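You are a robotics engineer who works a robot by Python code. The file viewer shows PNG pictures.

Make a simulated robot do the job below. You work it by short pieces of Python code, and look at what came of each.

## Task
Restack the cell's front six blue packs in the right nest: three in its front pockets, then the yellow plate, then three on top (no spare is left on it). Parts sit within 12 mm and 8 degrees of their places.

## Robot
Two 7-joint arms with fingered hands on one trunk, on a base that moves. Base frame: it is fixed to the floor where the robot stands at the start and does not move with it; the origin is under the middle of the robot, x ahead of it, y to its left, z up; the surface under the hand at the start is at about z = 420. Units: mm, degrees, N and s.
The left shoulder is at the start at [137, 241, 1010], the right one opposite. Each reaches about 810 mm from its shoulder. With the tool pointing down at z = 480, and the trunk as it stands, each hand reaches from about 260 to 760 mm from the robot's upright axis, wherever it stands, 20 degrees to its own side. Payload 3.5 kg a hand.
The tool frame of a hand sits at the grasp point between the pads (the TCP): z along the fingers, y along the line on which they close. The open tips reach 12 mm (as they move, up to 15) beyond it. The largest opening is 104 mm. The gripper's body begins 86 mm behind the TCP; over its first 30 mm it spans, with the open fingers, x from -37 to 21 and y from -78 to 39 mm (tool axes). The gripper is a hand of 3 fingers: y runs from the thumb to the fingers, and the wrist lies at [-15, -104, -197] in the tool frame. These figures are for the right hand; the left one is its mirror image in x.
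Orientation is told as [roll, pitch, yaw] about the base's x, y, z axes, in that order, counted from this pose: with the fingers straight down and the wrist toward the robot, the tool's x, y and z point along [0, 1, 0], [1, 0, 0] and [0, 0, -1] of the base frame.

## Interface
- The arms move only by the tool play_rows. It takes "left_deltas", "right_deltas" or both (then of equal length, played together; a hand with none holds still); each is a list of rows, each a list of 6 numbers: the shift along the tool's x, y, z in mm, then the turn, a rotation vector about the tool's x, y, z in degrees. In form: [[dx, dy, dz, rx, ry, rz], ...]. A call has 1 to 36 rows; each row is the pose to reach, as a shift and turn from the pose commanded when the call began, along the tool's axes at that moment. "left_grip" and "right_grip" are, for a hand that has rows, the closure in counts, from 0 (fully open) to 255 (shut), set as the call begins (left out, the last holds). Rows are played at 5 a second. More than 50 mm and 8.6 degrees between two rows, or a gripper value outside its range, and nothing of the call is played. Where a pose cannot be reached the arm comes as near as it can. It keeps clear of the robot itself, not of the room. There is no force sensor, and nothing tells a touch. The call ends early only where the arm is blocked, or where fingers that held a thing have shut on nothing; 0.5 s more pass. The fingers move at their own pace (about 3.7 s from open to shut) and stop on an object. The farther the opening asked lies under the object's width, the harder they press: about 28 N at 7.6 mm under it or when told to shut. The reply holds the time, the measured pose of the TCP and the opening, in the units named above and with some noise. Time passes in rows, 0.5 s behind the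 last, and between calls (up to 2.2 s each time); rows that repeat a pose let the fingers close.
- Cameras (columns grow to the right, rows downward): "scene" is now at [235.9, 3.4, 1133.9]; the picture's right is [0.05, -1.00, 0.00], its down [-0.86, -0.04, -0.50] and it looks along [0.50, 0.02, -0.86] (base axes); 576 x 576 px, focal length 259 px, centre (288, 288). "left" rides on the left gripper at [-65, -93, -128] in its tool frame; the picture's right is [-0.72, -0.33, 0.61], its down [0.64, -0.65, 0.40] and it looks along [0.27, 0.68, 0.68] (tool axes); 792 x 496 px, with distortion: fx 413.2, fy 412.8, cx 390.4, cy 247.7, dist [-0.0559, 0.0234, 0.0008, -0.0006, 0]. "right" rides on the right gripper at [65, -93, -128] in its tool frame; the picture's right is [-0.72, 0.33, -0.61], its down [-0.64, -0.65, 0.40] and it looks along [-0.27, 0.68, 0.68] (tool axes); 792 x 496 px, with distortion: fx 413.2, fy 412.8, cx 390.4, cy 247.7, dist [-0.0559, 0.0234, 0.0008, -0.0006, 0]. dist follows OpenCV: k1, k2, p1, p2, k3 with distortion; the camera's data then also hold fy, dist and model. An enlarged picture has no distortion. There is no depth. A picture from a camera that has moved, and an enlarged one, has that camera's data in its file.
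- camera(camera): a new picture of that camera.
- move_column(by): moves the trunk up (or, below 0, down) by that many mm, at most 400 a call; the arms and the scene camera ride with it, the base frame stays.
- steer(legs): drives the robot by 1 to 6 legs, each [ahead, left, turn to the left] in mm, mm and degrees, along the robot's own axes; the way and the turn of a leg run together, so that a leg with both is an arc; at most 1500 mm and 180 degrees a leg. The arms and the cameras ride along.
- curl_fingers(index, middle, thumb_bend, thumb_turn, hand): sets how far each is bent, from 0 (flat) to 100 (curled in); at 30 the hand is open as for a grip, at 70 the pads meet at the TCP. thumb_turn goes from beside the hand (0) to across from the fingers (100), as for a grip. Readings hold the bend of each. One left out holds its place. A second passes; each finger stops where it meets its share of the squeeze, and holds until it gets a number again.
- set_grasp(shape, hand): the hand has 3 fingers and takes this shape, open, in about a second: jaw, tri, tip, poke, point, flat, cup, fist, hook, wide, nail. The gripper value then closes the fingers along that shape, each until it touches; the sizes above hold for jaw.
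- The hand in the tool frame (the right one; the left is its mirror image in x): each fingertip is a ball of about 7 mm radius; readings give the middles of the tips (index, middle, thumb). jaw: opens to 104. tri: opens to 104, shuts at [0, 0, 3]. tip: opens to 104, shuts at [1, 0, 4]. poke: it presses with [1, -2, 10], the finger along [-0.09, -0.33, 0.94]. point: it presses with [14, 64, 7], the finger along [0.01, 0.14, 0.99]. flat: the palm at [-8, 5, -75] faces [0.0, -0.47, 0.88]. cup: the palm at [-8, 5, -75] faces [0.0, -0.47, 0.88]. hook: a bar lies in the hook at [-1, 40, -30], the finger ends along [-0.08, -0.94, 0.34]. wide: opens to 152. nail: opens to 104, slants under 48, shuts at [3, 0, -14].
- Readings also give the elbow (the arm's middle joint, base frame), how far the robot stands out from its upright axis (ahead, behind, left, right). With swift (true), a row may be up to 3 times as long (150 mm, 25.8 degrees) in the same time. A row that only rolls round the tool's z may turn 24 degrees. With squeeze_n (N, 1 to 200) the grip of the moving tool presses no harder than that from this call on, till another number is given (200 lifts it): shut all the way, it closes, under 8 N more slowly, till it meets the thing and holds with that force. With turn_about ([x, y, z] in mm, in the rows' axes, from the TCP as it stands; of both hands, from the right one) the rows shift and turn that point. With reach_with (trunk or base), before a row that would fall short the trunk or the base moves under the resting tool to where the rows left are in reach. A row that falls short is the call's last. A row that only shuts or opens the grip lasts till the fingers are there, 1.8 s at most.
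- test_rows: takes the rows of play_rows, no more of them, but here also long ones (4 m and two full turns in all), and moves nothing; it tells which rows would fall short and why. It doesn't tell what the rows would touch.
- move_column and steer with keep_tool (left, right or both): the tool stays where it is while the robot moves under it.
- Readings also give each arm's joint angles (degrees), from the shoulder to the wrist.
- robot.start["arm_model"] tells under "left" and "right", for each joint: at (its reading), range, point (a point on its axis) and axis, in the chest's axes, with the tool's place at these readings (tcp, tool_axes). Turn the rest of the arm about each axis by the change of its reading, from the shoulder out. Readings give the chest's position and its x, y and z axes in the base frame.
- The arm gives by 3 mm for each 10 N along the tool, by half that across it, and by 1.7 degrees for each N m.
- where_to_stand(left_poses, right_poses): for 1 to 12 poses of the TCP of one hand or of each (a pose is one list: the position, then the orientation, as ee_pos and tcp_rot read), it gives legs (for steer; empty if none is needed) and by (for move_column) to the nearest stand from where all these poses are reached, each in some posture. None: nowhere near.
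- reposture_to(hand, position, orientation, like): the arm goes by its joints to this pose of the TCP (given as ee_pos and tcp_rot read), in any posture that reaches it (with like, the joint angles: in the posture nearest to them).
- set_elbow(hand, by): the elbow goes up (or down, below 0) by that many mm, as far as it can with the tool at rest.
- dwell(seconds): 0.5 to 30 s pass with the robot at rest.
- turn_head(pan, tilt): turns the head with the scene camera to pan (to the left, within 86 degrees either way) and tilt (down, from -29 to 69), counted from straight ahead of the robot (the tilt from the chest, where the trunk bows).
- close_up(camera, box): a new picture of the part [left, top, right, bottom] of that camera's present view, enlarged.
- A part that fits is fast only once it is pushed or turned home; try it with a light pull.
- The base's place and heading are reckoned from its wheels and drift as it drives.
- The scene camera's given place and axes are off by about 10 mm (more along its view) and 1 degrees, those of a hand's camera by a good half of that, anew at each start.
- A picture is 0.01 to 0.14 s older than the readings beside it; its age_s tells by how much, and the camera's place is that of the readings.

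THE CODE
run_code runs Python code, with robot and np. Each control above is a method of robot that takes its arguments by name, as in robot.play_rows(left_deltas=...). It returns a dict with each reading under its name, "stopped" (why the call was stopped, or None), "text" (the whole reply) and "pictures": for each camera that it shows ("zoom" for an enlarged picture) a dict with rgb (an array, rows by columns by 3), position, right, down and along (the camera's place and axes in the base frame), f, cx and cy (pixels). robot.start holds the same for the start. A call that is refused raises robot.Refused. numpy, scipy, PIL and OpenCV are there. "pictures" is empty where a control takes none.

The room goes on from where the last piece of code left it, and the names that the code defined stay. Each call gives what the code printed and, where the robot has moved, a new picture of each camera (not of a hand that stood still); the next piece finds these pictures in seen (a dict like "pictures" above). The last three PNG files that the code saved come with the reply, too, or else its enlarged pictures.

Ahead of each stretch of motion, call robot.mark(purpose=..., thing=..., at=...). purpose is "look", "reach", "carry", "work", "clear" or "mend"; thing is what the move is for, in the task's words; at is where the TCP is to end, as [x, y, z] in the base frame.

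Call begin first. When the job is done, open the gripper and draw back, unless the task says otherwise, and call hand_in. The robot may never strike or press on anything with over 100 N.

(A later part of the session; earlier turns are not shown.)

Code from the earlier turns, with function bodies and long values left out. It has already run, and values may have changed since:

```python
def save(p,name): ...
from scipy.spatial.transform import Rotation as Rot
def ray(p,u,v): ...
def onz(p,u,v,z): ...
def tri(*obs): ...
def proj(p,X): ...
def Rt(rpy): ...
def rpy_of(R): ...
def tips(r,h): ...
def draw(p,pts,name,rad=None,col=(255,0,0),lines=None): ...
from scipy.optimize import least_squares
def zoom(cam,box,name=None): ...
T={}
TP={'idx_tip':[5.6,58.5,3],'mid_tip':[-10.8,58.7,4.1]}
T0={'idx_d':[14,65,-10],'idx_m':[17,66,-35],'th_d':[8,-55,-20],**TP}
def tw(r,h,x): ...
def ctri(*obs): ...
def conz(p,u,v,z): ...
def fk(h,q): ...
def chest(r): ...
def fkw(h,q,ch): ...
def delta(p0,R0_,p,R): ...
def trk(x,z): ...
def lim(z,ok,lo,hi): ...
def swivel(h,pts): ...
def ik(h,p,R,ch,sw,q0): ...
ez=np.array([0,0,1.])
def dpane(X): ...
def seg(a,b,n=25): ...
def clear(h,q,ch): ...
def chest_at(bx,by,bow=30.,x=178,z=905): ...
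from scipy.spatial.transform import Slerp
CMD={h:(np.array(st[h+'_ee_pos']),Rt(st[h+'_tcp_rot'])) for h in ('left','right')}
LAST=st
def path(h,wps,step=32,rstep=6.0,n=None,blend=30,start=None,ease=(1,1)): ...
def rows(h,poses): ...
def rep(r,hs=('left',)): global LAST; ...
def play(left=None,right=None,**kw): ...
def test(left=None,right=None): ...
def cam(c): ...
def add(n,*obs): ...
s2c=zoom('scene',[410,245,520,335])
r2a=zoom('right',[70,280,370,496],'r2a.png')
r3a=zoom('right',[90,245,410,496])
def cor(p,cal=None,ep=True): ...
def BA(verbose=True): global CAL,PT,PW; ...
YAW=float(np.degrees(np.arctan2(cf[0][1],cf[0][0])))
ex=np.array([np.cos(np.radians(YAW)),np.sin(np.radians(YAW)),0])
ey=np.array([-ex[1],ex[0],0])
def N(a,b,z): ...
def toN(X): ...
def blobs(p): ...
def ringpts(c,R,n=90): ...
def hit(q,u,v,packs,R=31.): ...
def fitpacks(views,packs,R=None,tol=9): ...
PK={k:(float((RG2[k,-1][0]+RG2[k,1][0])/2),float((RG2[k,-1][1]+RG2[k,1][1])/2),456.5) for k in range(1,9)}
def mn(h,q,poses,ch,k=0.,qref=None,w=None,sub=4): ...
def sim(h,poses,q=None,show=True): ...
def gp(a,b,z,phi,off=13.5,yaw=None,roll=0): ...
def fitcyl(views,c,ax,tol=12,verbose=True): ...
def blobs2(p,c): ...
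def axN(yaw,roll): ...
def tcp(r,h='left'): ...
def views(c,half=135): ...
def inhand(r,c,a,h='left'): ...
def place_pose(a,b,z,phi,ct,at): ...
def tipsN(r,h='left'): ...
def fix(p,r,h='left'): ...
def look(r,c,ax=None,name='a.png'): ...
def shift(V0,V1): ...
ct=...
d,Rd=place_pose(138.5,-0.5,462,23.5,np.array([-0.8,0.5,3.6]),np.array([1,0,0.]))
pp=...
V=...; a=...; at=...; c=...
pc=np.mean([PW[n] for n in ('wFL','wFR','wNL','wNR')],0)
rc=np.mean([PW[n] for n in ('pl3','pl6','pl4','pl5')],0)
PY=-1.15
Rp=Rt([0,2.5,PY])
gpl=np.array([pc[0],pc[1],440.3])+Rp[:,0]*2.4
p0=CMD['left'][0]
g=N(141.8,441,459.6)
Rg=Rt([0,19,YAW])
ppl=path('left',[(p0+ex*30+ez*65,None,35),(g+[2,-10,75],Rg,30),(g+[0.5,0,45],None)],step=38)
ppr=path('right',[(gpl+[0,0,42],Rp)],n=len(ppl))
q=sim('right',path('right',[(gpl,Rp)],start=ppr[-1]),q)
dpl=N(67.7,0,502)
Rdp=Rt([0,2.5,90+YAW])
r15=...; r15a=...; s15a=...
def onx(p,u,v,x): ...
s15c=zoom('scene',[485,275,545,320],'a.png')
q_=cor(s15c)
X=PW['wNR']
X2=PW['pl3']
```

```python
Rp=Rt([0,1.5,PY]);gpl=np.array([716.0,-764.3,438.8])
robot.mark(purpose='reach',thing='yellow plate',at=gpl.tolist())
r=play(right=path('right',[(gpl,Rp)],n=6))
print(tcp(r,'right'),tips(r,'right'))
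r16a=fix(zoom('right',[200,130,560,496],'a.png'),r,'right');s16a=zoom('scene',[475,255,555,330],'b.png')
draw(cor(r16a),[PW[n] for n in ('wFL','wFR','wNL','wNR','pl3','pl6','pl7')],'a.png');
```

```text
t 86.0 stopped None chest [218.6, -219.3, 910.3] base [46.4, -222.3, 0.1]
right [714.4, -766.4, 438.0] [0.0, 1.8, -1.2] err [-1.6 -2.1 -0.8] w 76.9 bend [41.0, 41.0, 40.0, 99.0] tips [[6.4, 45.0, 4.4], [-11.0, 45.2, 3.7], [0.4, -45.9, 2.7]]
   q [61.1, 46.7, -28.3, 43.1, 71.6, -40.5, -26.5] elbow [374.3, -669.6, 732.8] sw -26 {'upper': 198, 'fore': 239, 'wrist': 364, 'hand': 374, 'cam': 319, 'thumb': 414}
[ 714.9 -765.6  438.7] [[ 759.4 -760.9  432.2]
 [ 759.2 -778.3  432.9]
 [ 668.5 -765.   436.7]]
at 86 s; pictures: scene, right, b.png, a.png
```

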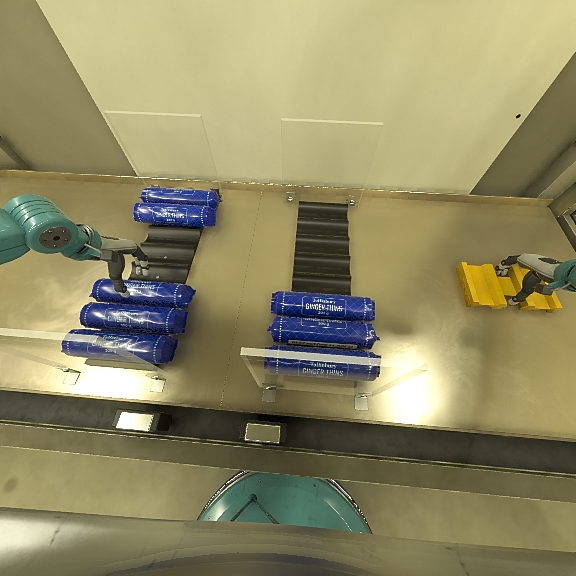

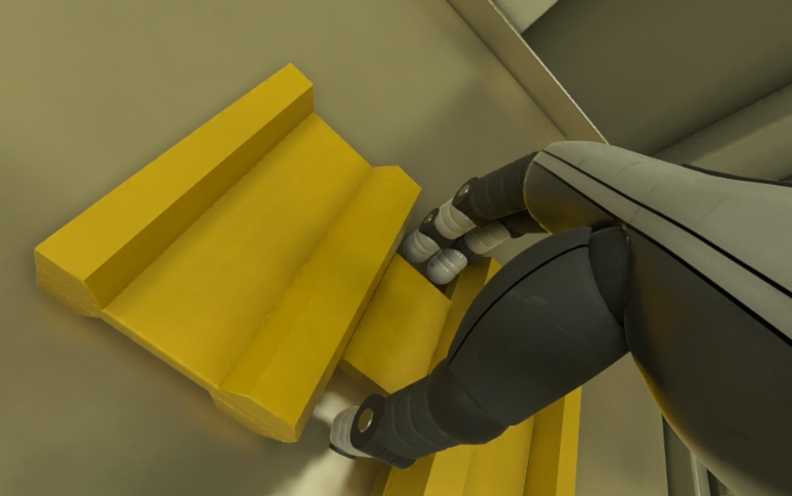

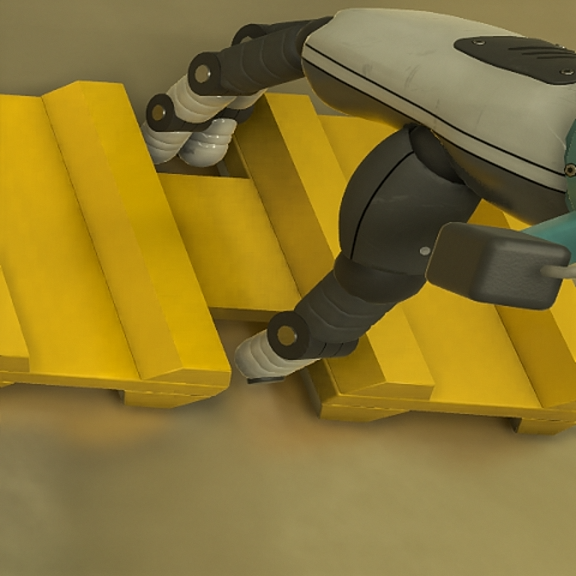

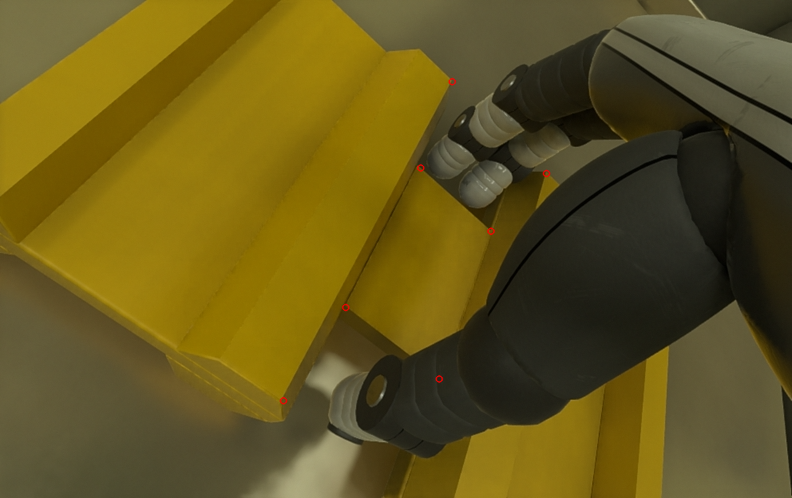

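```python
gpl=gpl+[0.8,0.7,1.0]
r=play(right=[(gpl,Rp)]*6,right_grip=255,squeeze_n=14)
print(tcp(r,'right'),tips(r,'right'))
PL=['wFL','wFR','wNL','wNR']+[f'pl{i}' for i in range(1,14)]
Rg0=Rt(r['right_tcp_rot']);PLT={n:Rg0.T@(PW[n]-tcp(r,'right')) for n in PL}
if 48<r['right_width']<60:
    robot.mark(purpose='carry',thing='yellow plate',at=dpl.tolist())
    r=play(right=path('right',[(gpl+[0,0,20],None)],n=4))
def showplate(r):
    X=[tcp(r,'right')+Rt(r['right_tcp_rot'])@PLT[n] for n in PL]
    Rr=fix(zoom('right',[0,30,620,496]),r,'right');draw(cor(Rr),X,'a.png')
    uv=proj(cor(cam('scene')),X);m=(uv.min(0)+uv.max(0))/2;w=np.ptp(uv,axis=0).max()/2+15
    Sc=zoom('scene',[max(0,m[0]-w),m[1]-w,min(576,m[0]+w),m[1]+w]);draw(cor(Sc),X,'b.png');return Rr,Sc
Rr,Sc=showplate(r)
```

```text
t 87.7 stopped None chest [218.6, -219.3, 910.3] base [46.4, -222.3, 0.1]
right [715.8, -763.5, 438.5] [-0.1, 1.8, -1.2] err [-1.   0.1 -1.3] w 50.4 bend [52.0, 51.0, 51.0, 100.0] tips [[6.5, 31.2, 3.3], [-10.7, 32.5, 4.1], [0.7, -35.2, 3.0]]
   q [61.1, 46.7, -28.4, 43.5, 71.3, -40.6, -25.9] elbow [374.3, -669.6, 732.8] sw -26 {'upper': 198, 'fore': 239, 'wrist': 363, 'hand': 373, 'cam': 318, 'thumb': 413}
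[ 716.  -763.3  439.3] [[ 747.  -757.7  434.2]
 [ 747.9 -774.9  433.4]
 [ 680.5 -762.1  436.6]]
t 89.0 stopped None chest [218.9, -219.5, 910.2] base [46.4, -222.3, 0.1]
right [717.3, -762.2, 457.8] [0.0, 1.8, -1.2] err [ 0.5  1.4 -2. ] w 50.2 bend [52.0, 51.0, 51.0, 100.0] tips [[6.5, 31.2, 3.3], [-10.4, 31.5, 3.8], [0.7, -35.2, 3.0]]
   q [60.0, 49.4, -28.5, 49.4, 69.6, -42.6, -20.8] elbow [366.6, -683.3, 740.8] sw -24 {'upper': 205, 'fore': 251, 'wrist': 362, 'hand': 372, 'cam': 317, 'thumb': 413}
at 89 s; pictures: scene, right, a.png, b.png
```

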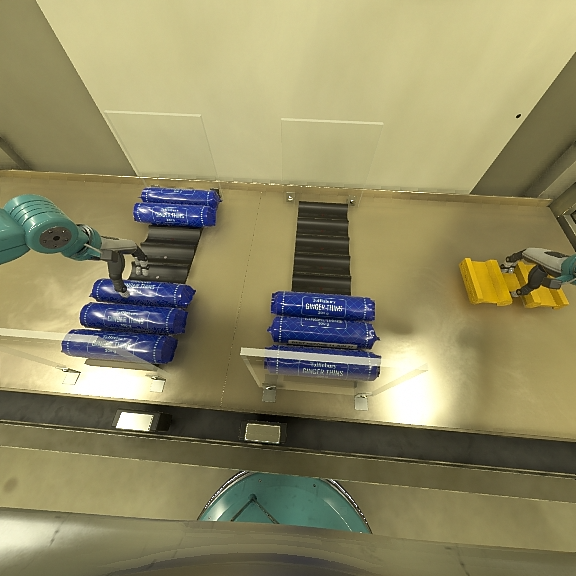

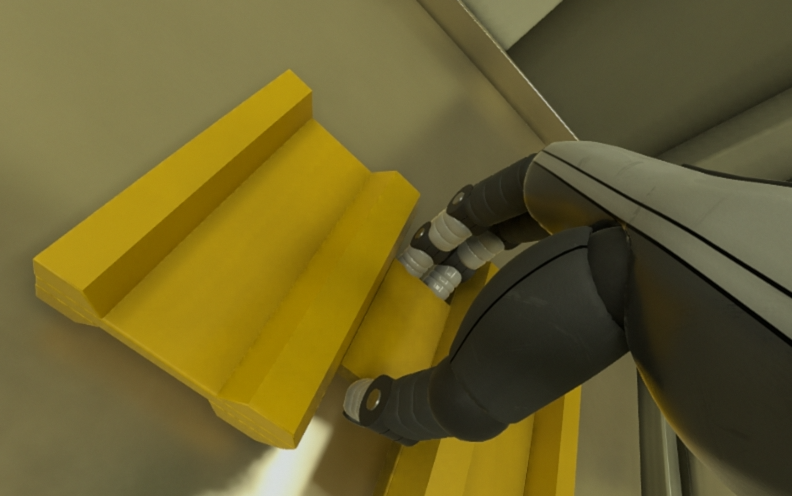

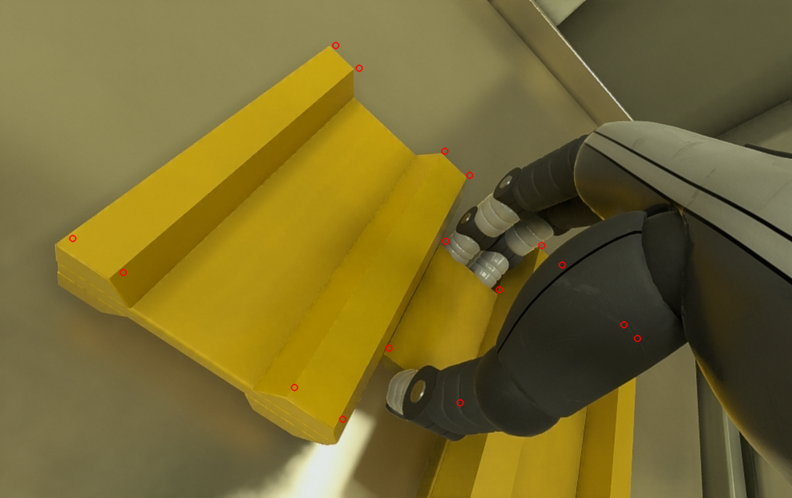

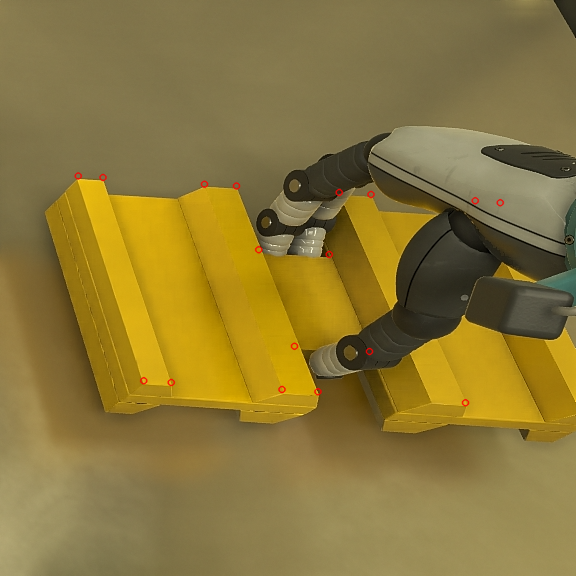

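```python
pc=np.mean([PW[n] for n in ('wFL','wFR','wNL','wNR')],0);Rz0=Rot.from_euler('z',PY,degrees=True).as_matrix()
PM={n:Rz0.T@(PW[n]-pc) for n in PL}
def fitplate(obs,c0,R0_):
    def f(x):
        R=Rot.from_rotvec(np.radians(x[3:])).as_matrix()@R0_
        return np.concatenate([proj(cor(p),c0+x[:3]+R@PM[n])[0]-[u,v] for n,p,u,v in obs])
    s=least_squares(f,np.zeros(6),loss='soft_l1');R=Rot.from_rotvec(np.radians(s.x[3:])).as_matrix()@R0_
    print('plate',c0+s.x[:3],toN(c0+s.x[:3]),Rot.from_matrix(R).as_euler('xyz',degrees=True),'res',np.abs(s.fun).max().round(1));return c0+s.x[:3],R
cp,Rpl=fitplate([('pl12',Rr,331,46),('pl13',Rr,354,69),('pl1',Rr,55,245),('pl2',Rr,108,279),('pl5',Rr,441,153),('pl6',Rr,466,177),('pl3',Rr,334,429),('pl4',Rr,284,396),('wNL',Rr,383,353),
 ('pl12',Sc,78,179),('pl13',Sc,103,180),('pl5',Sc,206,188),('pl6',Sc,239,189),('pl3',Sc,319,396),('pl11',Sc,466,405),('pl1',Sc,142,384),('pl8',Sc,372,196),('wFR',Sc,331,258)],pc+[0,0,20],Rz0)
Rh=Rt(r['right_tcp_rot']);cpt=Rh.T@(cp-tcp(r,'right'));Rpt=Rh.T@Rpl;print(cpt)
PLT={n:cpt+Rpt@PM[n] for n in PL}
def plate_pose(a,b,z):
    R=Rot.from_euler('z',90+YAW,degrees=True).as_matrix()@Rpt.T;return N(a,b,z)-R@cpt,R
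dpl,Rdp=plate_pose(69.5,0,500);print(dpl,rpy_of(Rdp))
Rm=Slerp([0,1],Rot.from_matrix([Rp,Rdp]))
pp=path('right',[(gpl+[-10,45,95],Rm(0.1).as_matrix(),40),(dpl+ex*45+ez*38-ey*70,Rdp,40),(dpl+ex*12+ez*28,None)],step=32)
sim('right',pp)
cor4=[cpt+Rpt@np.array([x,y,0]) for x in (-60,60) for y in (-106,106)]
print('plate-pane',[round(dpane([p+R@k for k in cor4]).min()) for p,R in pp])
if test(right=pp):
    robot.mark(purpose='carry',thing='yellow plate',at=dpl.tolist())
    r=play(right=pp);Rr,Sc=showplate(r)
```

```text
plate [ 713.8 -764.   459.6] [ 239.8 -476.1  459.6] [-0.2 -0.3 -1.2] res 2.6
[-2.3 -3.4 -1. ]
[ 551.5 -281.   498.9] [ 0.2  2.1 88.8]
n 22 min clear [138  65  90  85  27 110] q end [ 63.  31. -54. 107.  66. -73. -34.] sw -37 margin [106.  54.  93.  37.  87.  42. 128.]
plate-pane [339, 330, 315, 297, 276, 253, 231, 210, 190, 172, 154, 137, 121, 106, 91, 78, 67, 56, 43, 31, 23, 21]
every row is in reach
right fingertips at the last pose, as now bent (base frame): [[558.0, -250.0, 521.0], [575.0, -250.0, 521.0], [562.0, -316.0, 525.0]]
t 93.7 stopped None chest [218.5, -219.9, 911.6] base [46.4, -222.3, 0.1]
right [563.8, -282.4, 525.9] [0.4, 2.0, 88.8] err [ 0.3 -1.1 -1. ] w 49.8 bend [52.0, 51.0, 51.0, 100.0] tips [[6.5, 31.2, 3.3], [-10.4, 31.5, 3.8], [0.7, -35.2, 3.0]]
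   q [63.1, 31.4, -54.2, 106.9, 66.3, -72.0, -33.8] elbow [404.1, -599.7, 691.3] sw -37 {'upper': 140, 'fore': 66, 'wrist': 90, 'hand': 85, 'cam': 27, 'thumb': 110}
at 94 s; pictures: scene, right, a.png, b.png
```

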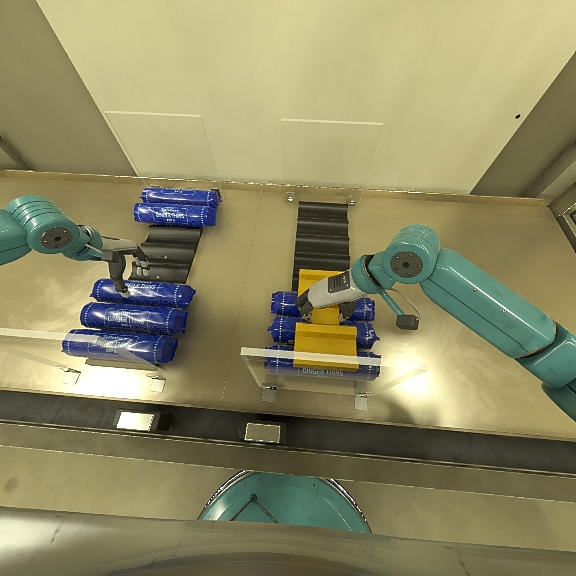

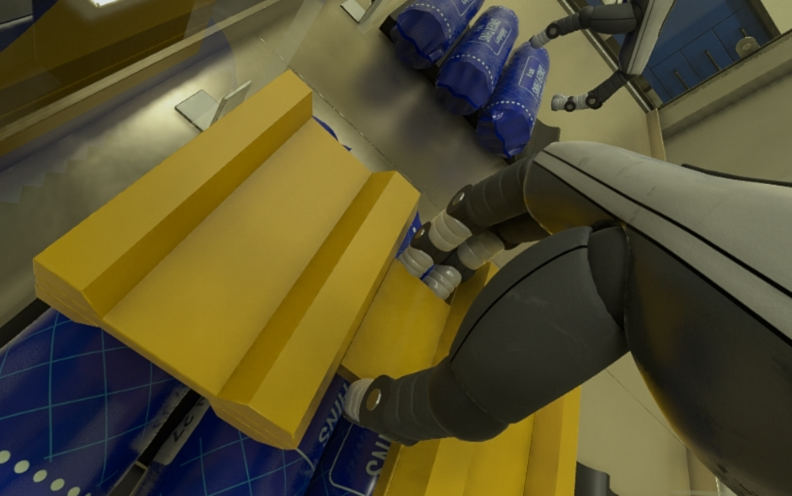

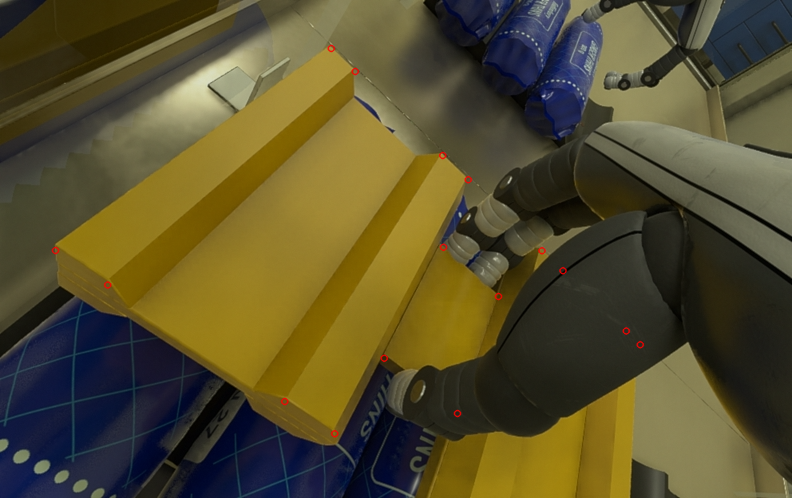

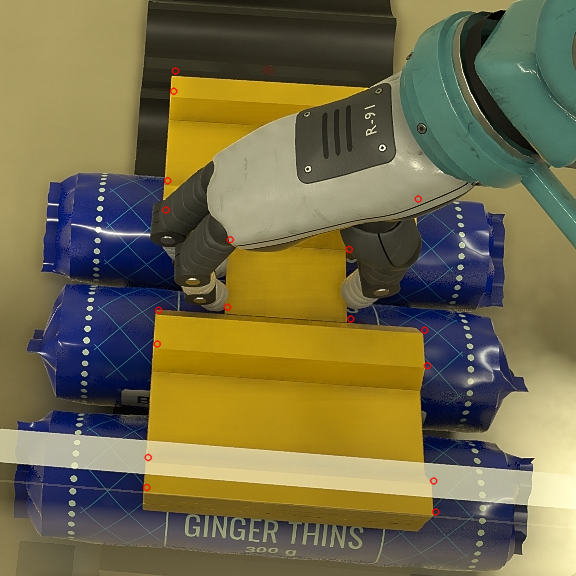

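```python
dpl2=dpl+ey*1.3+ez*2.0
pp=path('right',[(dpl2+ez*11+ex*1,None,6),(dpl2,None)],n=6)
robot.mark(purpose='carry',thing='yellow plate',at=dpl2.tolist())
r=play(right=pp);print(toN(tcp(r,'right')),tipsN(r,'right'))
robot.mark(purpose='clear',thing='yellow plate',at=dpl2.tolist())
r=play(right=[pp[-1]],right_grip=80);print(toN(tcp(r,'right')),tipsN(r,'right'))
Rr,Sc=showplate(r)
```

```text
t 95.2 stopped None chest [218.5, -219.9, 911.6] base [46.4, -222.3, 0.1]
right [551.7, -279.9, 500.9] [0.4, 2.0, 88.8] err [ 0.2 -0.2  0. ] w 49.8 bend [52.0, 51.0, 51.0, 100.0] tips [[6.5, 31.2, 3.3], [-10.4, 31.5, 3.8], [0.7, -35.2, 3.0]]
   q [60.1, 31.3, -55.7, 106.2, 63.8, -69.1, -34.8] elbow [394.6, -599.5, 683.3] sw -37 {'upper': 141, 'fore': 52, 'wrist': 72, 'hand': 72, 'cam': 15, 'thumb': 98}
[ 67.1   4.9 501.8] [[ 60.6  35.9 497.4]
 [ 77.5  36.2 496.8]
 [ 66.4 -30.4 500. ]]
t 96.6 stopped None chest [218.3, -219.9, 911.6] base [46.4, -222.3, 0.1]
right [551.7, -279.8, 501.0] [0.4, 2.0, 88.8] err [ 0.2 -0.1  0.1] w 70.8 bend [43.0, 42.0, 43.0, 99.0] tips [[5.8, 42.1, 3.3], [-11.0, 43.6, 3.6], [-0.4, -44.7, 2.7]]
   q [60.1, 31.3, -55.6, 106.2, 63.8, -69.1, -34.8] elbow [394.6, -599.5, 683.3] sw -37 {'upper': 141, 'fore': 52, 'wrist': 72, 'hand': 73, 'cam': 15, 'thumb': 98}
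[ 67.4   4.9 502.1] [[ 61.6  46.8 497.4]
 [ 78.4  48.3 496.9]
 [ 67.8 -39.9 501. ]]
at 98 s; pictures: scene, right, a.png, b.png
```

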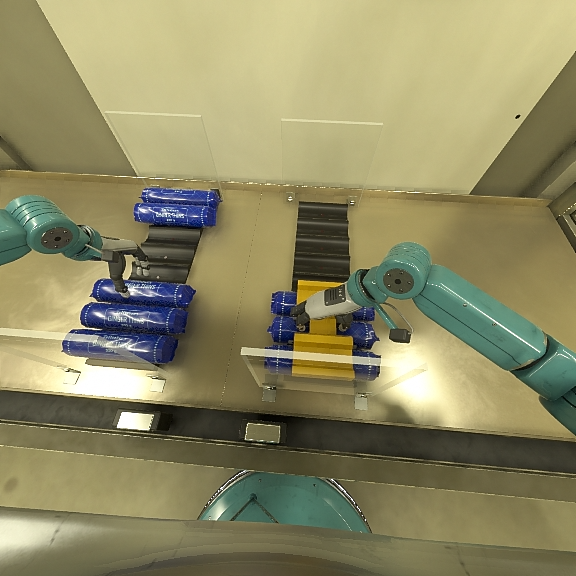

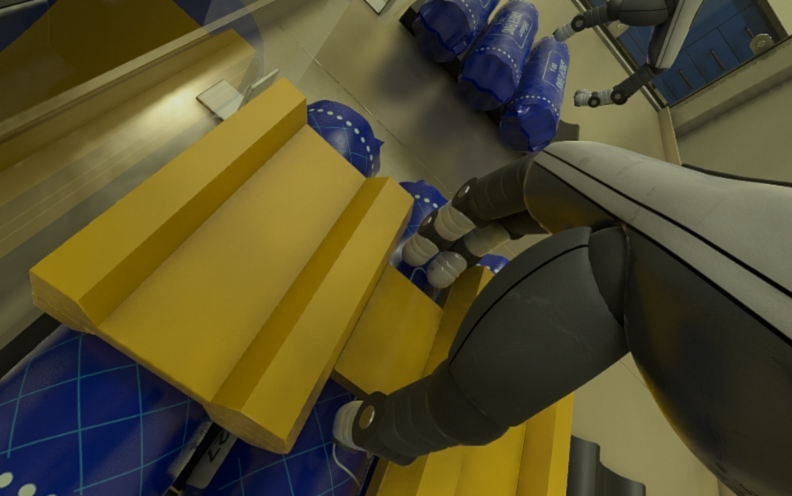

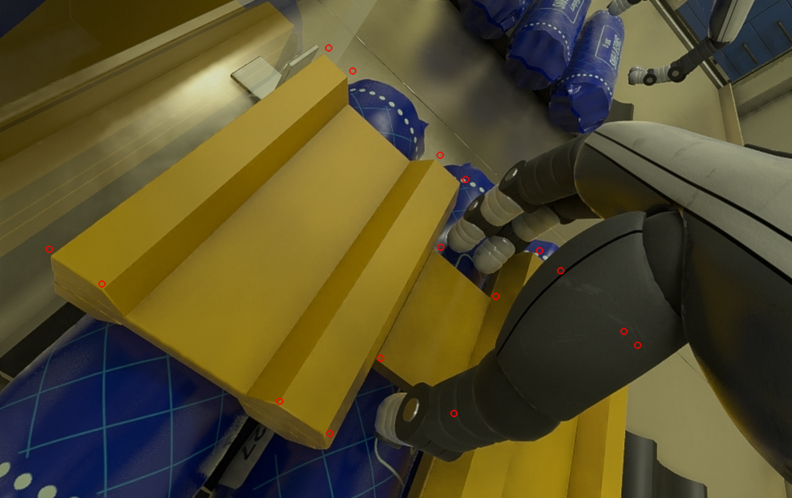

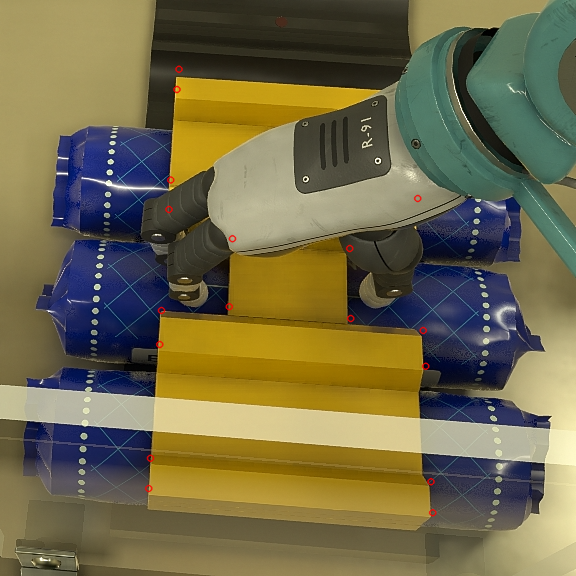

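```python
obsR=[('pl12',Rr,322,54),('pl13',Rr,346,75),('pl1',Rr,52,259),('pl2',Rr,101,290),('pl5',Rr,434,160),('pl6',Rr,459,182),('pl3',Rr,327,433),('wNL',Rr,375,357),('wFL',Rr,435,250),('wFR',Rr,491,297)]
pp=path('right',[(dpl2+ez*70+ex*5,None,28),(N(120,-290,600),[0,0,60])],step=36)
sim('right',pp)
if test(right=pp):
    robot.mark(purpose='clear',thing='yellow plate',at=pp[-1][0].tolist())
    r=play(right=pp)
    s17=zoom('scene',[255,262,390,397],'a.png')
    cp,Rpl=fitplate(obsR,N(68,0,495),Rot.from_euler('z',90+YAW,degrees=True).as_matrix())
```

```text
n 13 min clear [141  53  74  73  15  99] q end [ 46.  74. -26. 105.  99. -60. -47.] sw -7 margin [105.  55.  92.  27.  65.  39. 125.]
every row is in reach
right fingertips at the last pose, as now bent (base frame): [[614.0, -536.0, 596.0], [629.0, -543.0, 596.0], [576.0, -613.0, 597.0]]
t 100.9 stopped None chest [218.3, -219.9, 911.6] base [46.4, -222.3, 0.1]
right [597.6, -574.5, 600.4] [0.4, 0.1, 60.1] err [-0.4  0.9  0.4] w 70.8 bend [43.0, 43.0, 42.0, 99.0] tips [[5.8, 42.1, 3.3], [-11.0, 43.6, 3.6], [-0.4, -44.7, 2.7]]
   q [45.0, 73.2, -24.4, 104.5, 98.9, -60.7, -46.5] elbow [290.1, -748.2, 815.0] sw -8 {'upper': 247, 'fore': 279, 'wrist': 267, 'hand': 210, 'cam': 218, 'thumb': 250}
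plate [ 554.  -282.2  499.4] [ 69.8   2.2 499.4] [-0.2 -0.  89.3] res 1.9
at 101 s; pictures: scene, right, a.png
```

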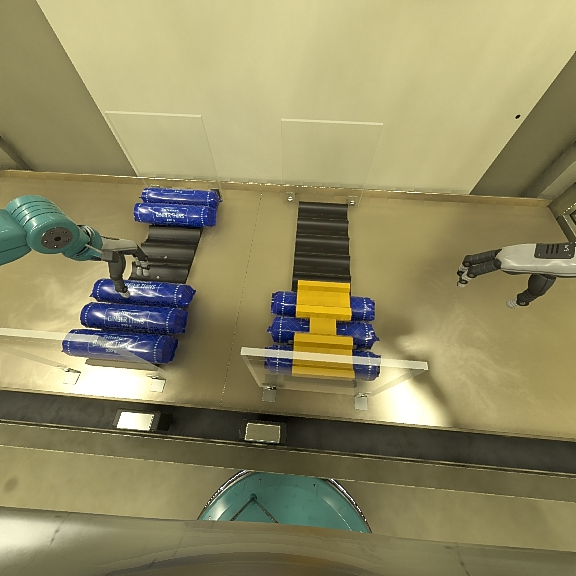

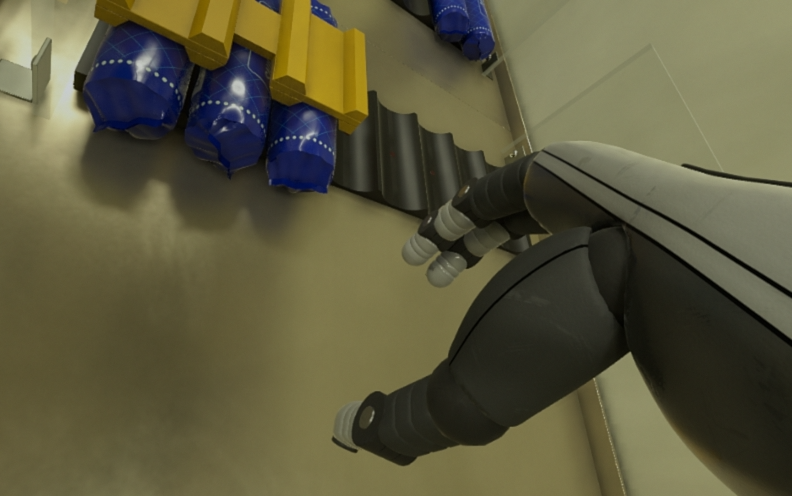

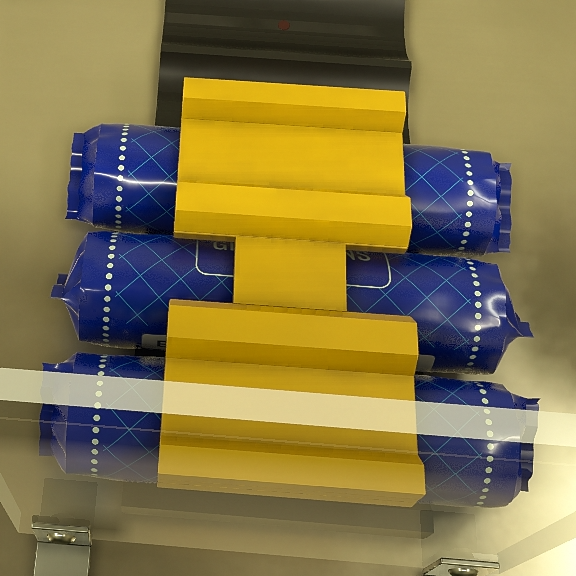

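```python
r17=r
r17a=fix(zoom('right',[70,0,400,210],'a.png'),r,'right')
obsS=[('pl10',s17,184,77),('pl9',s17,183,97),('pl8',s17,176,182),('pl7',s17,175,209),('pl6',s17,169,306),('pl5',s17,167,338),('pl3',s17,417,322),('pl4',s17,419,355),('pl12',s17,159,473),('pl1',s17,426,493),('wFR',s17,235,237),('wNR',s17,345,243)]
cp,Rpl=fitplate(obsS,cp,Rpl)
cp,Rpl=fitplate(obsR+obsS,cp,Rpl)
for k in range(3): fitcyl([s17,r17a],N(67.2*k+.5,0,456.8),ey)
draw(cor(r17a),[cp+Rpl@PM[n] for n in PL],'a.png');
```

```text
plate [ 552.8 -282.8  498.5] [ 68.5   1.6 498.5] [ 0.2  0.8 89.2] res 1.3
plate [ 553.6 -282.4  498.5] [ 69.3   2.  498.5] [ 0.6  0.3 89.3] res 3.7
centre [  1.5  -1.8 454.8] yaw 0.7 roll -1.7 sd [1.4 0.3 1.3 0.7 0.8] n {('scene', -1): 3, ('right', -1): 7, ('scene', 1): 5} res 0.17
centre [ 67.9  -0.8 455.3] yaw 0.2 roll -1.3 sd [1.  0.2 0.8 0.5 0.5] n {('scene', -1): 9, ('right', -1): 7, ('scene', 1): 11} res 0.16
centre [136.2  -1.  457.5] yaw -0.3 roll -0.1 sd [0.6 0.2 0.2 0.3 0.1] n {('scene', -1): 7, ('right', -1): 7, ('right', 1): 4, ('scene', 1): 8} res 0.16
at 101 s; pictures: a.png
```

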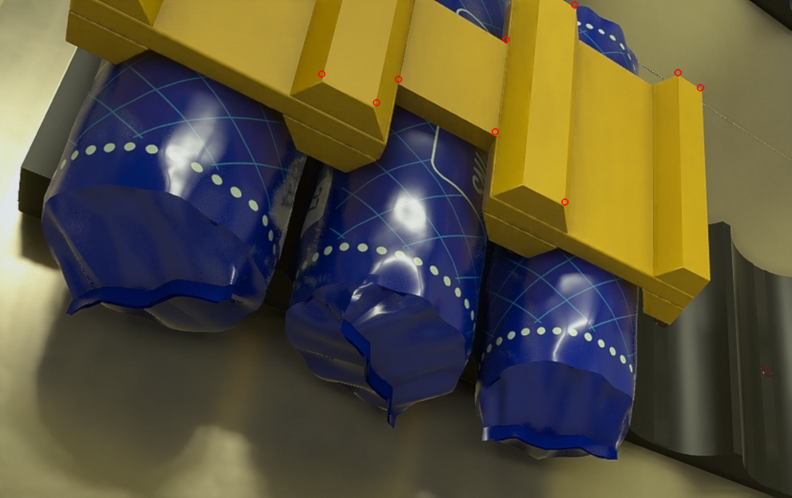

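```python
def pickA(k,dest):
    global r,V,c,a,ct,at,g,Rg
    V,c,a,_,_=look(LAST,N(*PK[k]),name=None)
    assert np.abs(toN(c)-PK[k]).max()<3.5
    g=N(PK[k][0]+6.1,PK[k][1]-0.9,459.6);Rg=Rt([0,19,YAW])
    robot.mark(purpose='reach',thing='blue pack',at=g.tolist())
    pp=path('left',[(g,Rg)],n=6);sim('left',pp)
    r=play(pp);print(toN(tcp(r)),tipsN(r))
    V,c,a,ct,at=look(r,N(*PK[k]),name=None)
    assert ct[2]<10 and not r['stopped']
    g=g-ez*1.0;Rg=Rt([0,17,YAW])
    pp=path('left',[(g,Rg)],n=2)
    r=play(pp+[pp[-1]]*3,left_grip=255,squeeze_n=16);print(toN(tcp(r)),tipsN(r))
    V,c,a,ct,at=look(r,c,name=None)
    assert r['left_width']>52 and ct[2]<8
    robot.mark(purpose='carry',thing='blue pack',at=dest.tolist())
    r=play(path('left',[(g+ez*20+ex*2,None)],n=4));print(toN(tcp(r)),tipsN(r))
    V,c,a,ct,at=look(r,tcp(r)+Rg@ct)
pickA(3,N(5,0,540))
```

```text
centre [135.  441.5 457.9] yaw 0.1 roll -0.2 sd [0.4 0.1 0.3 0.2 0.1] n {('scene', -1): 10, ('left', -1): 9, ('scene', 1): 10, ('left', 1): 5} res 0.20
in hand [ 0.3 10.1 45.1] [0.  0.1]
n 6 min clear [ 99  33  94 104 106 117] q end [ 87.  62. -90.  89.  62. -47.  37.] sw 12 margin [ 79.  81.  57.  49.  99.  62. 135.]
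t 102.4 stopped None chest [218.2, -220.1, 911.7] base [46.4, -222.3, 0.1]
left [633.8, 155.5, 463.1] [-0.2, 19.5, -1.2] err [-1.4  0.   3.5] w 65.3 bend [45.0, 45.0, 45.0, 99.0] tips [[-5.5, 38.6, 4.2], [11.3, 40.3, 4.6], [0.6, -40.9, 3.1]]
   q [86.4, 62.3, -89.5, 89.6, 62.9, -48.1, 36.4] elbow [377.0, 274.6, 816.2] sw 11 {'upper': 100, 'fore': 34, 'wrist': 95, 'hand': 105, 'cam': 106, 'thumb': 116}
[140.6 441.5 463.2] [[175.6 436.  446.4]
 [177.  452.8 445.4]
 [101.  442.1 473.9]]
centre [136.5 442.2 456.8] yaw 0.1 roll -0.2 sd [0.3 0.1 0.2 0.2 0.1] n {('scene', -1): 10, ('left', -1): 9, ('scene', 1): 10, ('left', 1): 4} res 0.12
in hand [ 0.7 -1.7  7.4] [0. 0.]
t 103.7 stopped None chest [218.0, -220.1, 911.7] base [46.4, -222.3, 0.1]
left [636.0, 156.0, 461.1] [0.0, 16.9, -1.2] err [0.8 0.5 2.5] w 57.6 bend [50.0, 48.0, 47.0, 99.0] tips [[-6.8, 33.4, 4.5], [11.2, 36.4, 2.7], [-0.1, -38.5, 2.6]]
   q [85.4, 63.3, -89.3, 91.2, 59.5, -45.9, 39.1] elbow [372.1, 276.3, 818.2] sw 12 {'upper': 102, 'fore': 30, 'wrist': 86, 'hand': 96, 'cam': 100, 'thumb': 117}
[142.3 441.9 462. ] [[172.9 435.1 448. ]
 [176.3 453.1 448.8]
 [104.7 441.8 470.7]]
centre [138.8 441.9 457.9] yaw -0.1 roll -0.2 sd [0.4 0.1 0.3 0.2 0.1] n {('scene', -1): 10, ('left', -1): 9, ('scene', 1): 10, ('left', 1): 3} res 0.19
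in hand [-0.1 -2.1  4.9] [0.1 0.1]
t 106.1 stopped None chest [218.5, -219.8, 911.6] base [46.4, -222.3, 0.1]
left [636.2, 155.7, 478.9] [0.1, 17.2, -1.3] err [-1.   0.3  0.3] w 55.9 bend [49.0, 49.0, 48.0, 100.0] tips [[-6.0, 33.7, 3.9], [11.8, 34.7, 4.2], [-0.1, -38.5, 2.6]]
   q [86.8, 64.7, -88.3, 93.6, 60.7, -48.6, 38.5] elbow [370.2, 281.3, 821.8] sw 10 {'upper': 109, 'fore': 40, 'wrist': 89, 'hand': 99, 'cam': 101, 'thumb': 117}
[142.3 441.6 479.2] [[173.3 435.6 465.5]
 [174.2 453.4 465. ]
 [104.8 441.6 488.1]]
centre [139.8 442.7 473.6] yaw -0.6 roll -0.0 sd [0.3 0.1 0.2 0.2 0.1] n {('scene', -1): 11, ('left', -1): 10, ('scene', 1): 9, ('left', 1): 5} res 0.12
in hand [ 1.  -0.7  6.1] [ 0.5 -0. ]
at 107 s; pictures: scene, left, a.png
```

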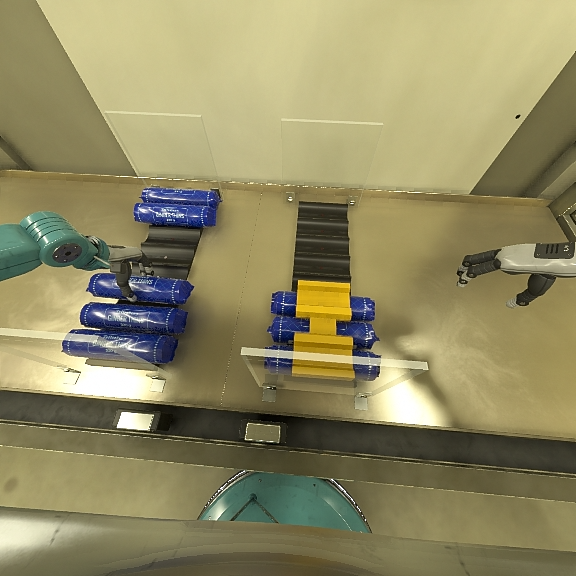

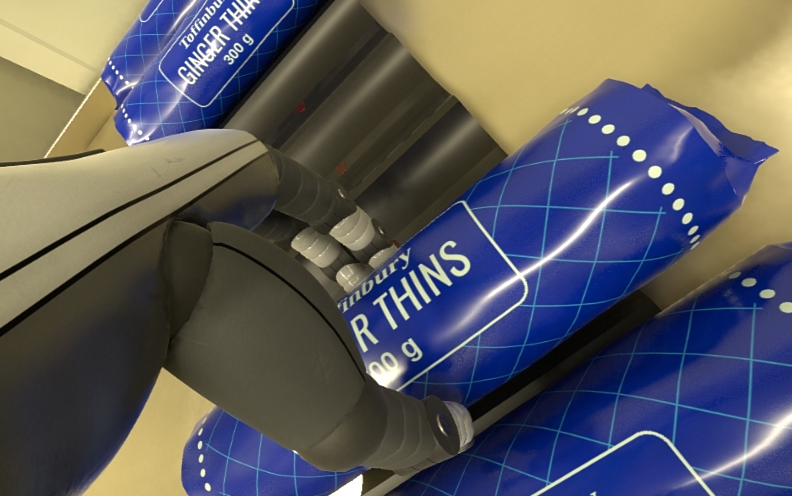

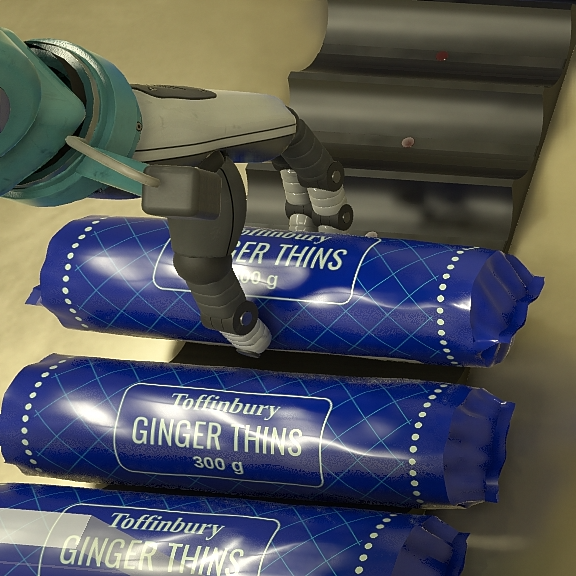

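```python
ct=np.array([0.0,-0.5,6.0])
d,Rd=place_pose(2.8,0,534,30,ct,np.array([1,0,0.]))
p0=CMD['left'][0]
pp=path('left',[(p0+ez*75+ex*3-ey*20,None,32),(d+ex*40+ey*20+ez*48,Rd,40),(d+ex*6+ez*14,None)],step=34)
q=sim('left',pp);sim('left',[(d,Rd)],q)
print([tuple(toN(p).round().astype(int).tolist()) for p,R in pp])
if test(pp):
    robot.mark(purpose='carry',thing='blue pack',at=d.tolist())
    r=play(pp);print(toN(tcp(r)),tipsN(r))
    V,c,a,ct2,at=look(r,tcp(r)+Rd@ct)
```

```text
n 19 min clear [68 44 57 32 30 -8] q end [ 93.   4. -90. 101.  58. -93.  95.] sw -18 margin [ 73.  27.  57.  28. 101.  21.  77.]
n 1 min clear [ 60  55  42  24  15 -14] q end [ 92.   4. -92. 101.  57. -92.  96.] sw -18 margin [ 78.  27.  55.  43. 107.  23.  76.]
[(144, 440, 485), (145, 435, 504), (146, 425, 534), (143, 406, 553), (135, 376, 557), (127, 344, 560), (119, 313, 563), (111, 281, 565), (104, 249, 568), (96, 217, 571), (88, 186, 573), (80, 154, 576), (72, 122, 578), (64, 90, 581), (56, 59, 584), (47, 29, 584), (29, 10, 570), (17, 3, 557), (12, 0, 553)]
every row is in reach
left fingertips at the last pose, as now bent (base frame): [[523.0, -289.0, 533.0], [524.0, -272.0, 533.0], [462.0, -282.0, 570.0]]
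t 110.9 stopped None chest [218.4, -220.4, 911.0] base [46.4, -222.3, 0.1]
left [495.9, -281.0, 551.8] [-0.2, 30.1, -1.5] err [-0.6  2.2 -1.1] w 54.9 bend [49.0, 49.0, 49.0, 99.0] tips [[-6.0, 33.7, 3.9], [9.7, 35.2, 3.3], [-0.6, -37.3, 2.8]]
   q [93.7, 4.1, -91.1, 101.4, 59.0, -92.4, 95.5] elbow [513.6, 14.2, 774.6] sw -17 {'upper': 70, 'fore': 69, 'wrist': 56, 'hand': 30, 'cam': 28, 'thumb': -10}
[ 11.1   1.  552.7] [[ 38.3  -5.1 532.4]
 [ 39.9  10.6 532.1]
 [-22.6   0.6 569. ]]
centre [  7.7   0.1 547.6] yaw 0.0 roll -0.0 sd [0.5 0.1 0.3 0.7 0.3] n {('scene', -1): 4, ('left', -1): 6, ('scene', 1): 8, ('left', 1): 4} res 0.11
in hand [-0.9 -0.3  6.1] [-0.2 -0. ]
at 111 s; pictures: scene, left, a.png
```

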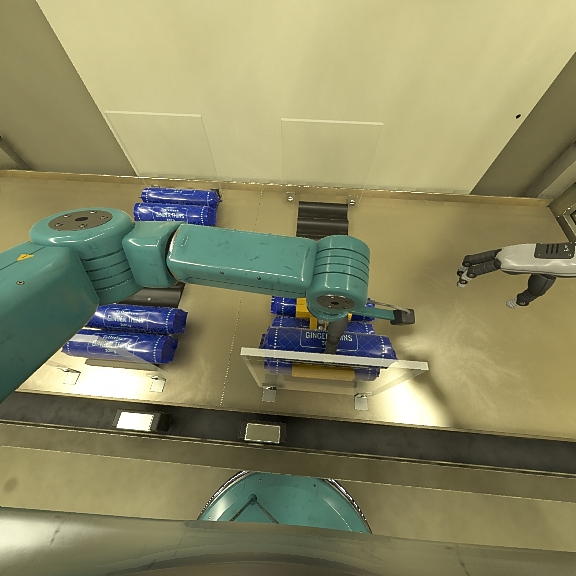

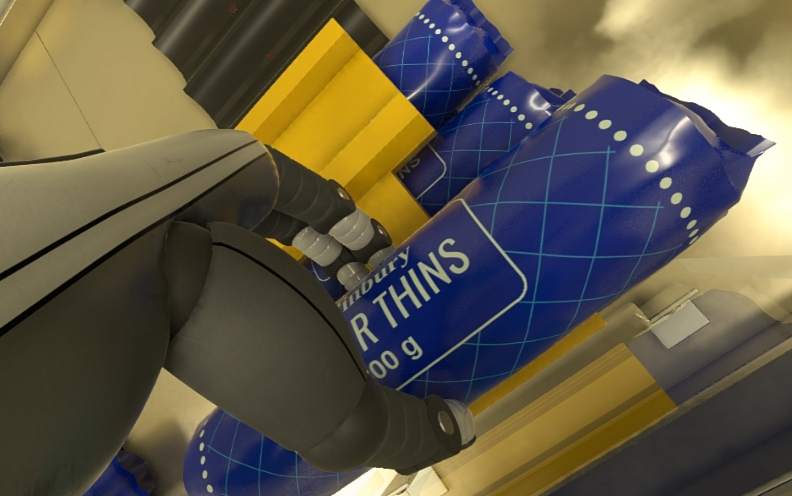

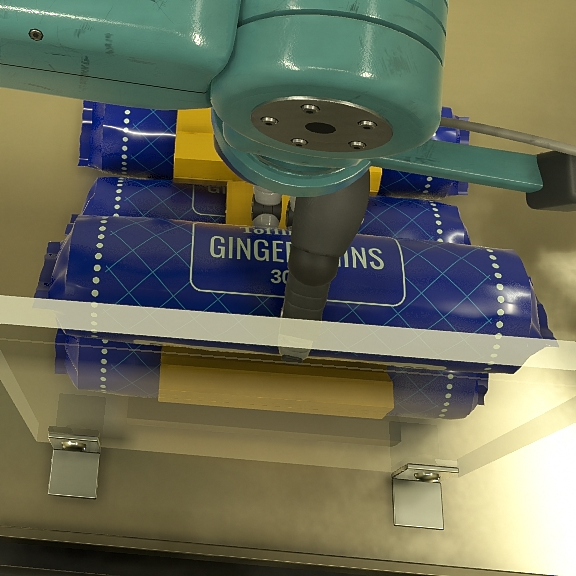

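```python
d,Rd=place_pose(3.3,0,532.5,28.5,ct,np.array([1,0,0.]))
robot.mark(purpose='carry',thing='blue pack',at=d.tolist())
r=play(path('left',[(d,Rd)],n=4));print(toN(tcp(r)),tipsN(r))
robot.mark(purpose='clear',thing='blue pack',at=(d+[5,0,2]).tolist())
r=play(path('left',[(d+ex*5+ez*2.5,None)],n=3),left_grip=92);print(toN(tcp(r)),tipsN(r))
V,c,a,_,_=look(r,N(2,0,532))
p0=CMD['left'][0]
for phi in (19,24):
    g=N(PK[2][0]+6.1,PK[2][1]-0.9,459.6);Rg=Rt([0,phi,YAW])
    pp=path('left',[(p0+ex*45+ez*60,None,35),(g+[25,-20,85],Rg,30),(g+[2,0,35],None)],step=38)
    q=sim('left',pp);q=sim('left',[(g,Rg),(g,Rt([0,phi-2,YAW]))],q)
CH=chest(LAST)
for name,gg,phi in (('p2',g,17),('p1',N(6,445,461),28),('p1',N(8,445,463),32)):
    for sw in (15,25,35,40):
        q2,e,es=ik('left',gg,Rt([0,phi,YAW]),CH,sw,q);print(name,phi,sw,q2.round(),round(e,1),round(es),clear('left',q2,CH))
```

```text
t 112.1 stopped None chest [218.4, -220.4, 911.0] base [46.4, -222.3, 0.1]
left [489.8, -282.1, 537.5] [-0.3, 28.6, -1.5] err [-1.  1. -0.] w 54.9 bend [49.0, 49.0, 50.0, 99.0] tips [[-6.0, 33.7, 3.9], [9.7, 35.2, 3.3], [-0.6, -37.3, 2.8]]
   q [92.4, 3.9, -93.0, 102.0, 55.8, -91.7, 97.1] elbow [509.8, 8.7, 767.5] sw -17 {'upper': 63, 'fore': 52, 'wrist': 39, 'hand': 19, 'cam': 11, 'thumb': -15}
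[  5.9   0.2 538.7] [[ 33.6  -5.9 519.2]
 [ 35.3   9.8 518.9]
 [-28.2  -0.2 554.1]]
t 113.2 stopped None chest [218.3, -220.4, 911.1] base [46.4, -222.3, 0.1]
left [494.0, -283.5, 541.2] [-0.1, 28.7, -1.4] err [-1.8 -0.3  1.2] w 66.8 bend [45.0, 45.0, 44.0, 99.0] tips [[-5.6, 39.4, 4.4], [10.5, 39.4, 3.9], [-0.7, -42.2, 2.6]]
   q [92.8, 3.9, -92.4, 101.4, 56.4, -91.7, 96.3] elbow [510.3, 11.6, 772.2] sw -17 {'upper': 65, 'fore': 58, 'wrist': 45, 'hand': 25, 'cam': 17, 'thumb': -11}
[ 10.3  -0.6 542.4] [[ 42.7  -6.3 519.6]
 [ 43.    9.8 520. ]
 [-28.   -1.2 560.4]]
centre [  4.3  -0.6 527.8] yaw 0.2 roll 1.3 sd [0.7 0.1 0.4 0.6 0.3] n {('scene', -1): 4, ('left', -1): 7, ('scene', 1): 7, ('left', 1): 4} res 0.07
in hand [ 0.   1.7 15.7] [-0.9 -1. ]
n 18 min clear [68 30 36 31 23 -5] q end [ 87.  75. -91. 109.  57. -50.  45.] sw 14 margin [ 71.  27.  55.  23. 101.  21.  76.]
n 2 min clear [134   1  19  29  33  50] q end [ 83.  73. -93. 106.  50. -44.  50.] sw 17 margin [ 86.  74.  54.  38. 111.  69. 122.]
n 18 min clear [68 39 50 31 23 -5] q end [ 87.  72. -90. 105.  63. -55.  40.] sw 12 margin [71. 27. 55. 26. 98. 21. 76.]
n 2 min clear [124  12  39  49  47  51] q end [ 83.  70. -91. 102.  58. -49.  43.] sw 15 margin [ 86.  77.  56.  42. 104.  65. 129.]
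p2 17 15 [ 77.  73. -86. 106.  50. -46.  48.] 0.0 0 {'upper': 136, 'fore': -1, 'wrist': 19, 'hand': 29, 'cam': 33, 'thumb': 50}
p2 17 25 [ 101.   71. -116.  106.   49.  -39.   56.] 0.0 0 {'upper': 147, 'fore': 9, 'wrist': 19, 'hand': 29, 'cam': 33, 'thumb': 50}
p2 17 35 [ 118.   67. -138.  106.   48.  -33.   65.] 0.0 0 {'upper': 162, 'fore': 17, 'wrist': 19, 'hand': 29, 'cam': 33, 'thumb': 50}
p2 17 40 [ 124.   63. -146.  106.   46.  -30.   71.] 0.0 0 {'upper': 170, 'fore': 20, 'wrist': 19, 'hand': 29, 'cam': 33, 'thumb': 50}
p1 28 15 [ 65.  77. -74. 111.  57. -54.  42.] 0.0 0 {'upper': 156, 'fore': -13, 'wrist': -7, 'hand': 3, 'cam': -4, 'thumb': -15}
p1 28 25 [  99.   76. -114.  111.   59.  -47.   48.] 0.0 0 {'upper': 164, 'fore': -6, 'wrist': -7, 'hand': 3, 'cam': -4, 'thumb': -15}
p1 28 35 [ 122.   71. -142.  111.   60.  -40.   54.] 0.0 0 {'upper': 175, 'fore': -1, 'wrist': -7, 'hand': 3, 'cam': -4, 'thumb': -15}
p1 28 40 [ 125.   69. -147.  111.   60.  -38.   56.] 0.0 -2 {'upper': 178, 'fore': 0, 'wrist': -7, 'hand': 3, 'cam': -4, 'thumb': -15}
p1 32 15 [ 74.  75. -82. 108.  63. -57.  39.] 0.0 0 {'upper': 146, 'fore': -2, 'wrist': 11, 'hand': 21, 'cam': 10, 'thumb': -11}
p1 32 25 [ 102.   74. -116.  108.   66.  -49.   44.] 0.0 0 {'upper': 157, 'fore': 7, 'wrist': 11, 'hand': 21, 'cam': 10, 'thumb': -11}
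p1 32 35 [ 121.   69. -140.  108.   68.  -42.   48.] 0.0 0 {'upper': 170, 'fore': 14, 'wrist': 11, 'hand': 21, 'cam': 10, 'thumb': -11}
p1 32 40 [ 126.   66. -147.  108.   69.  -39.   50.] 0.0 -1 {'upper': 176, 'fore': 16, 'wrist': 11, 'hand': 21, 'cam': 10, 'thumb': -11}
at 113 s; pictures: scene, left, a.png
```

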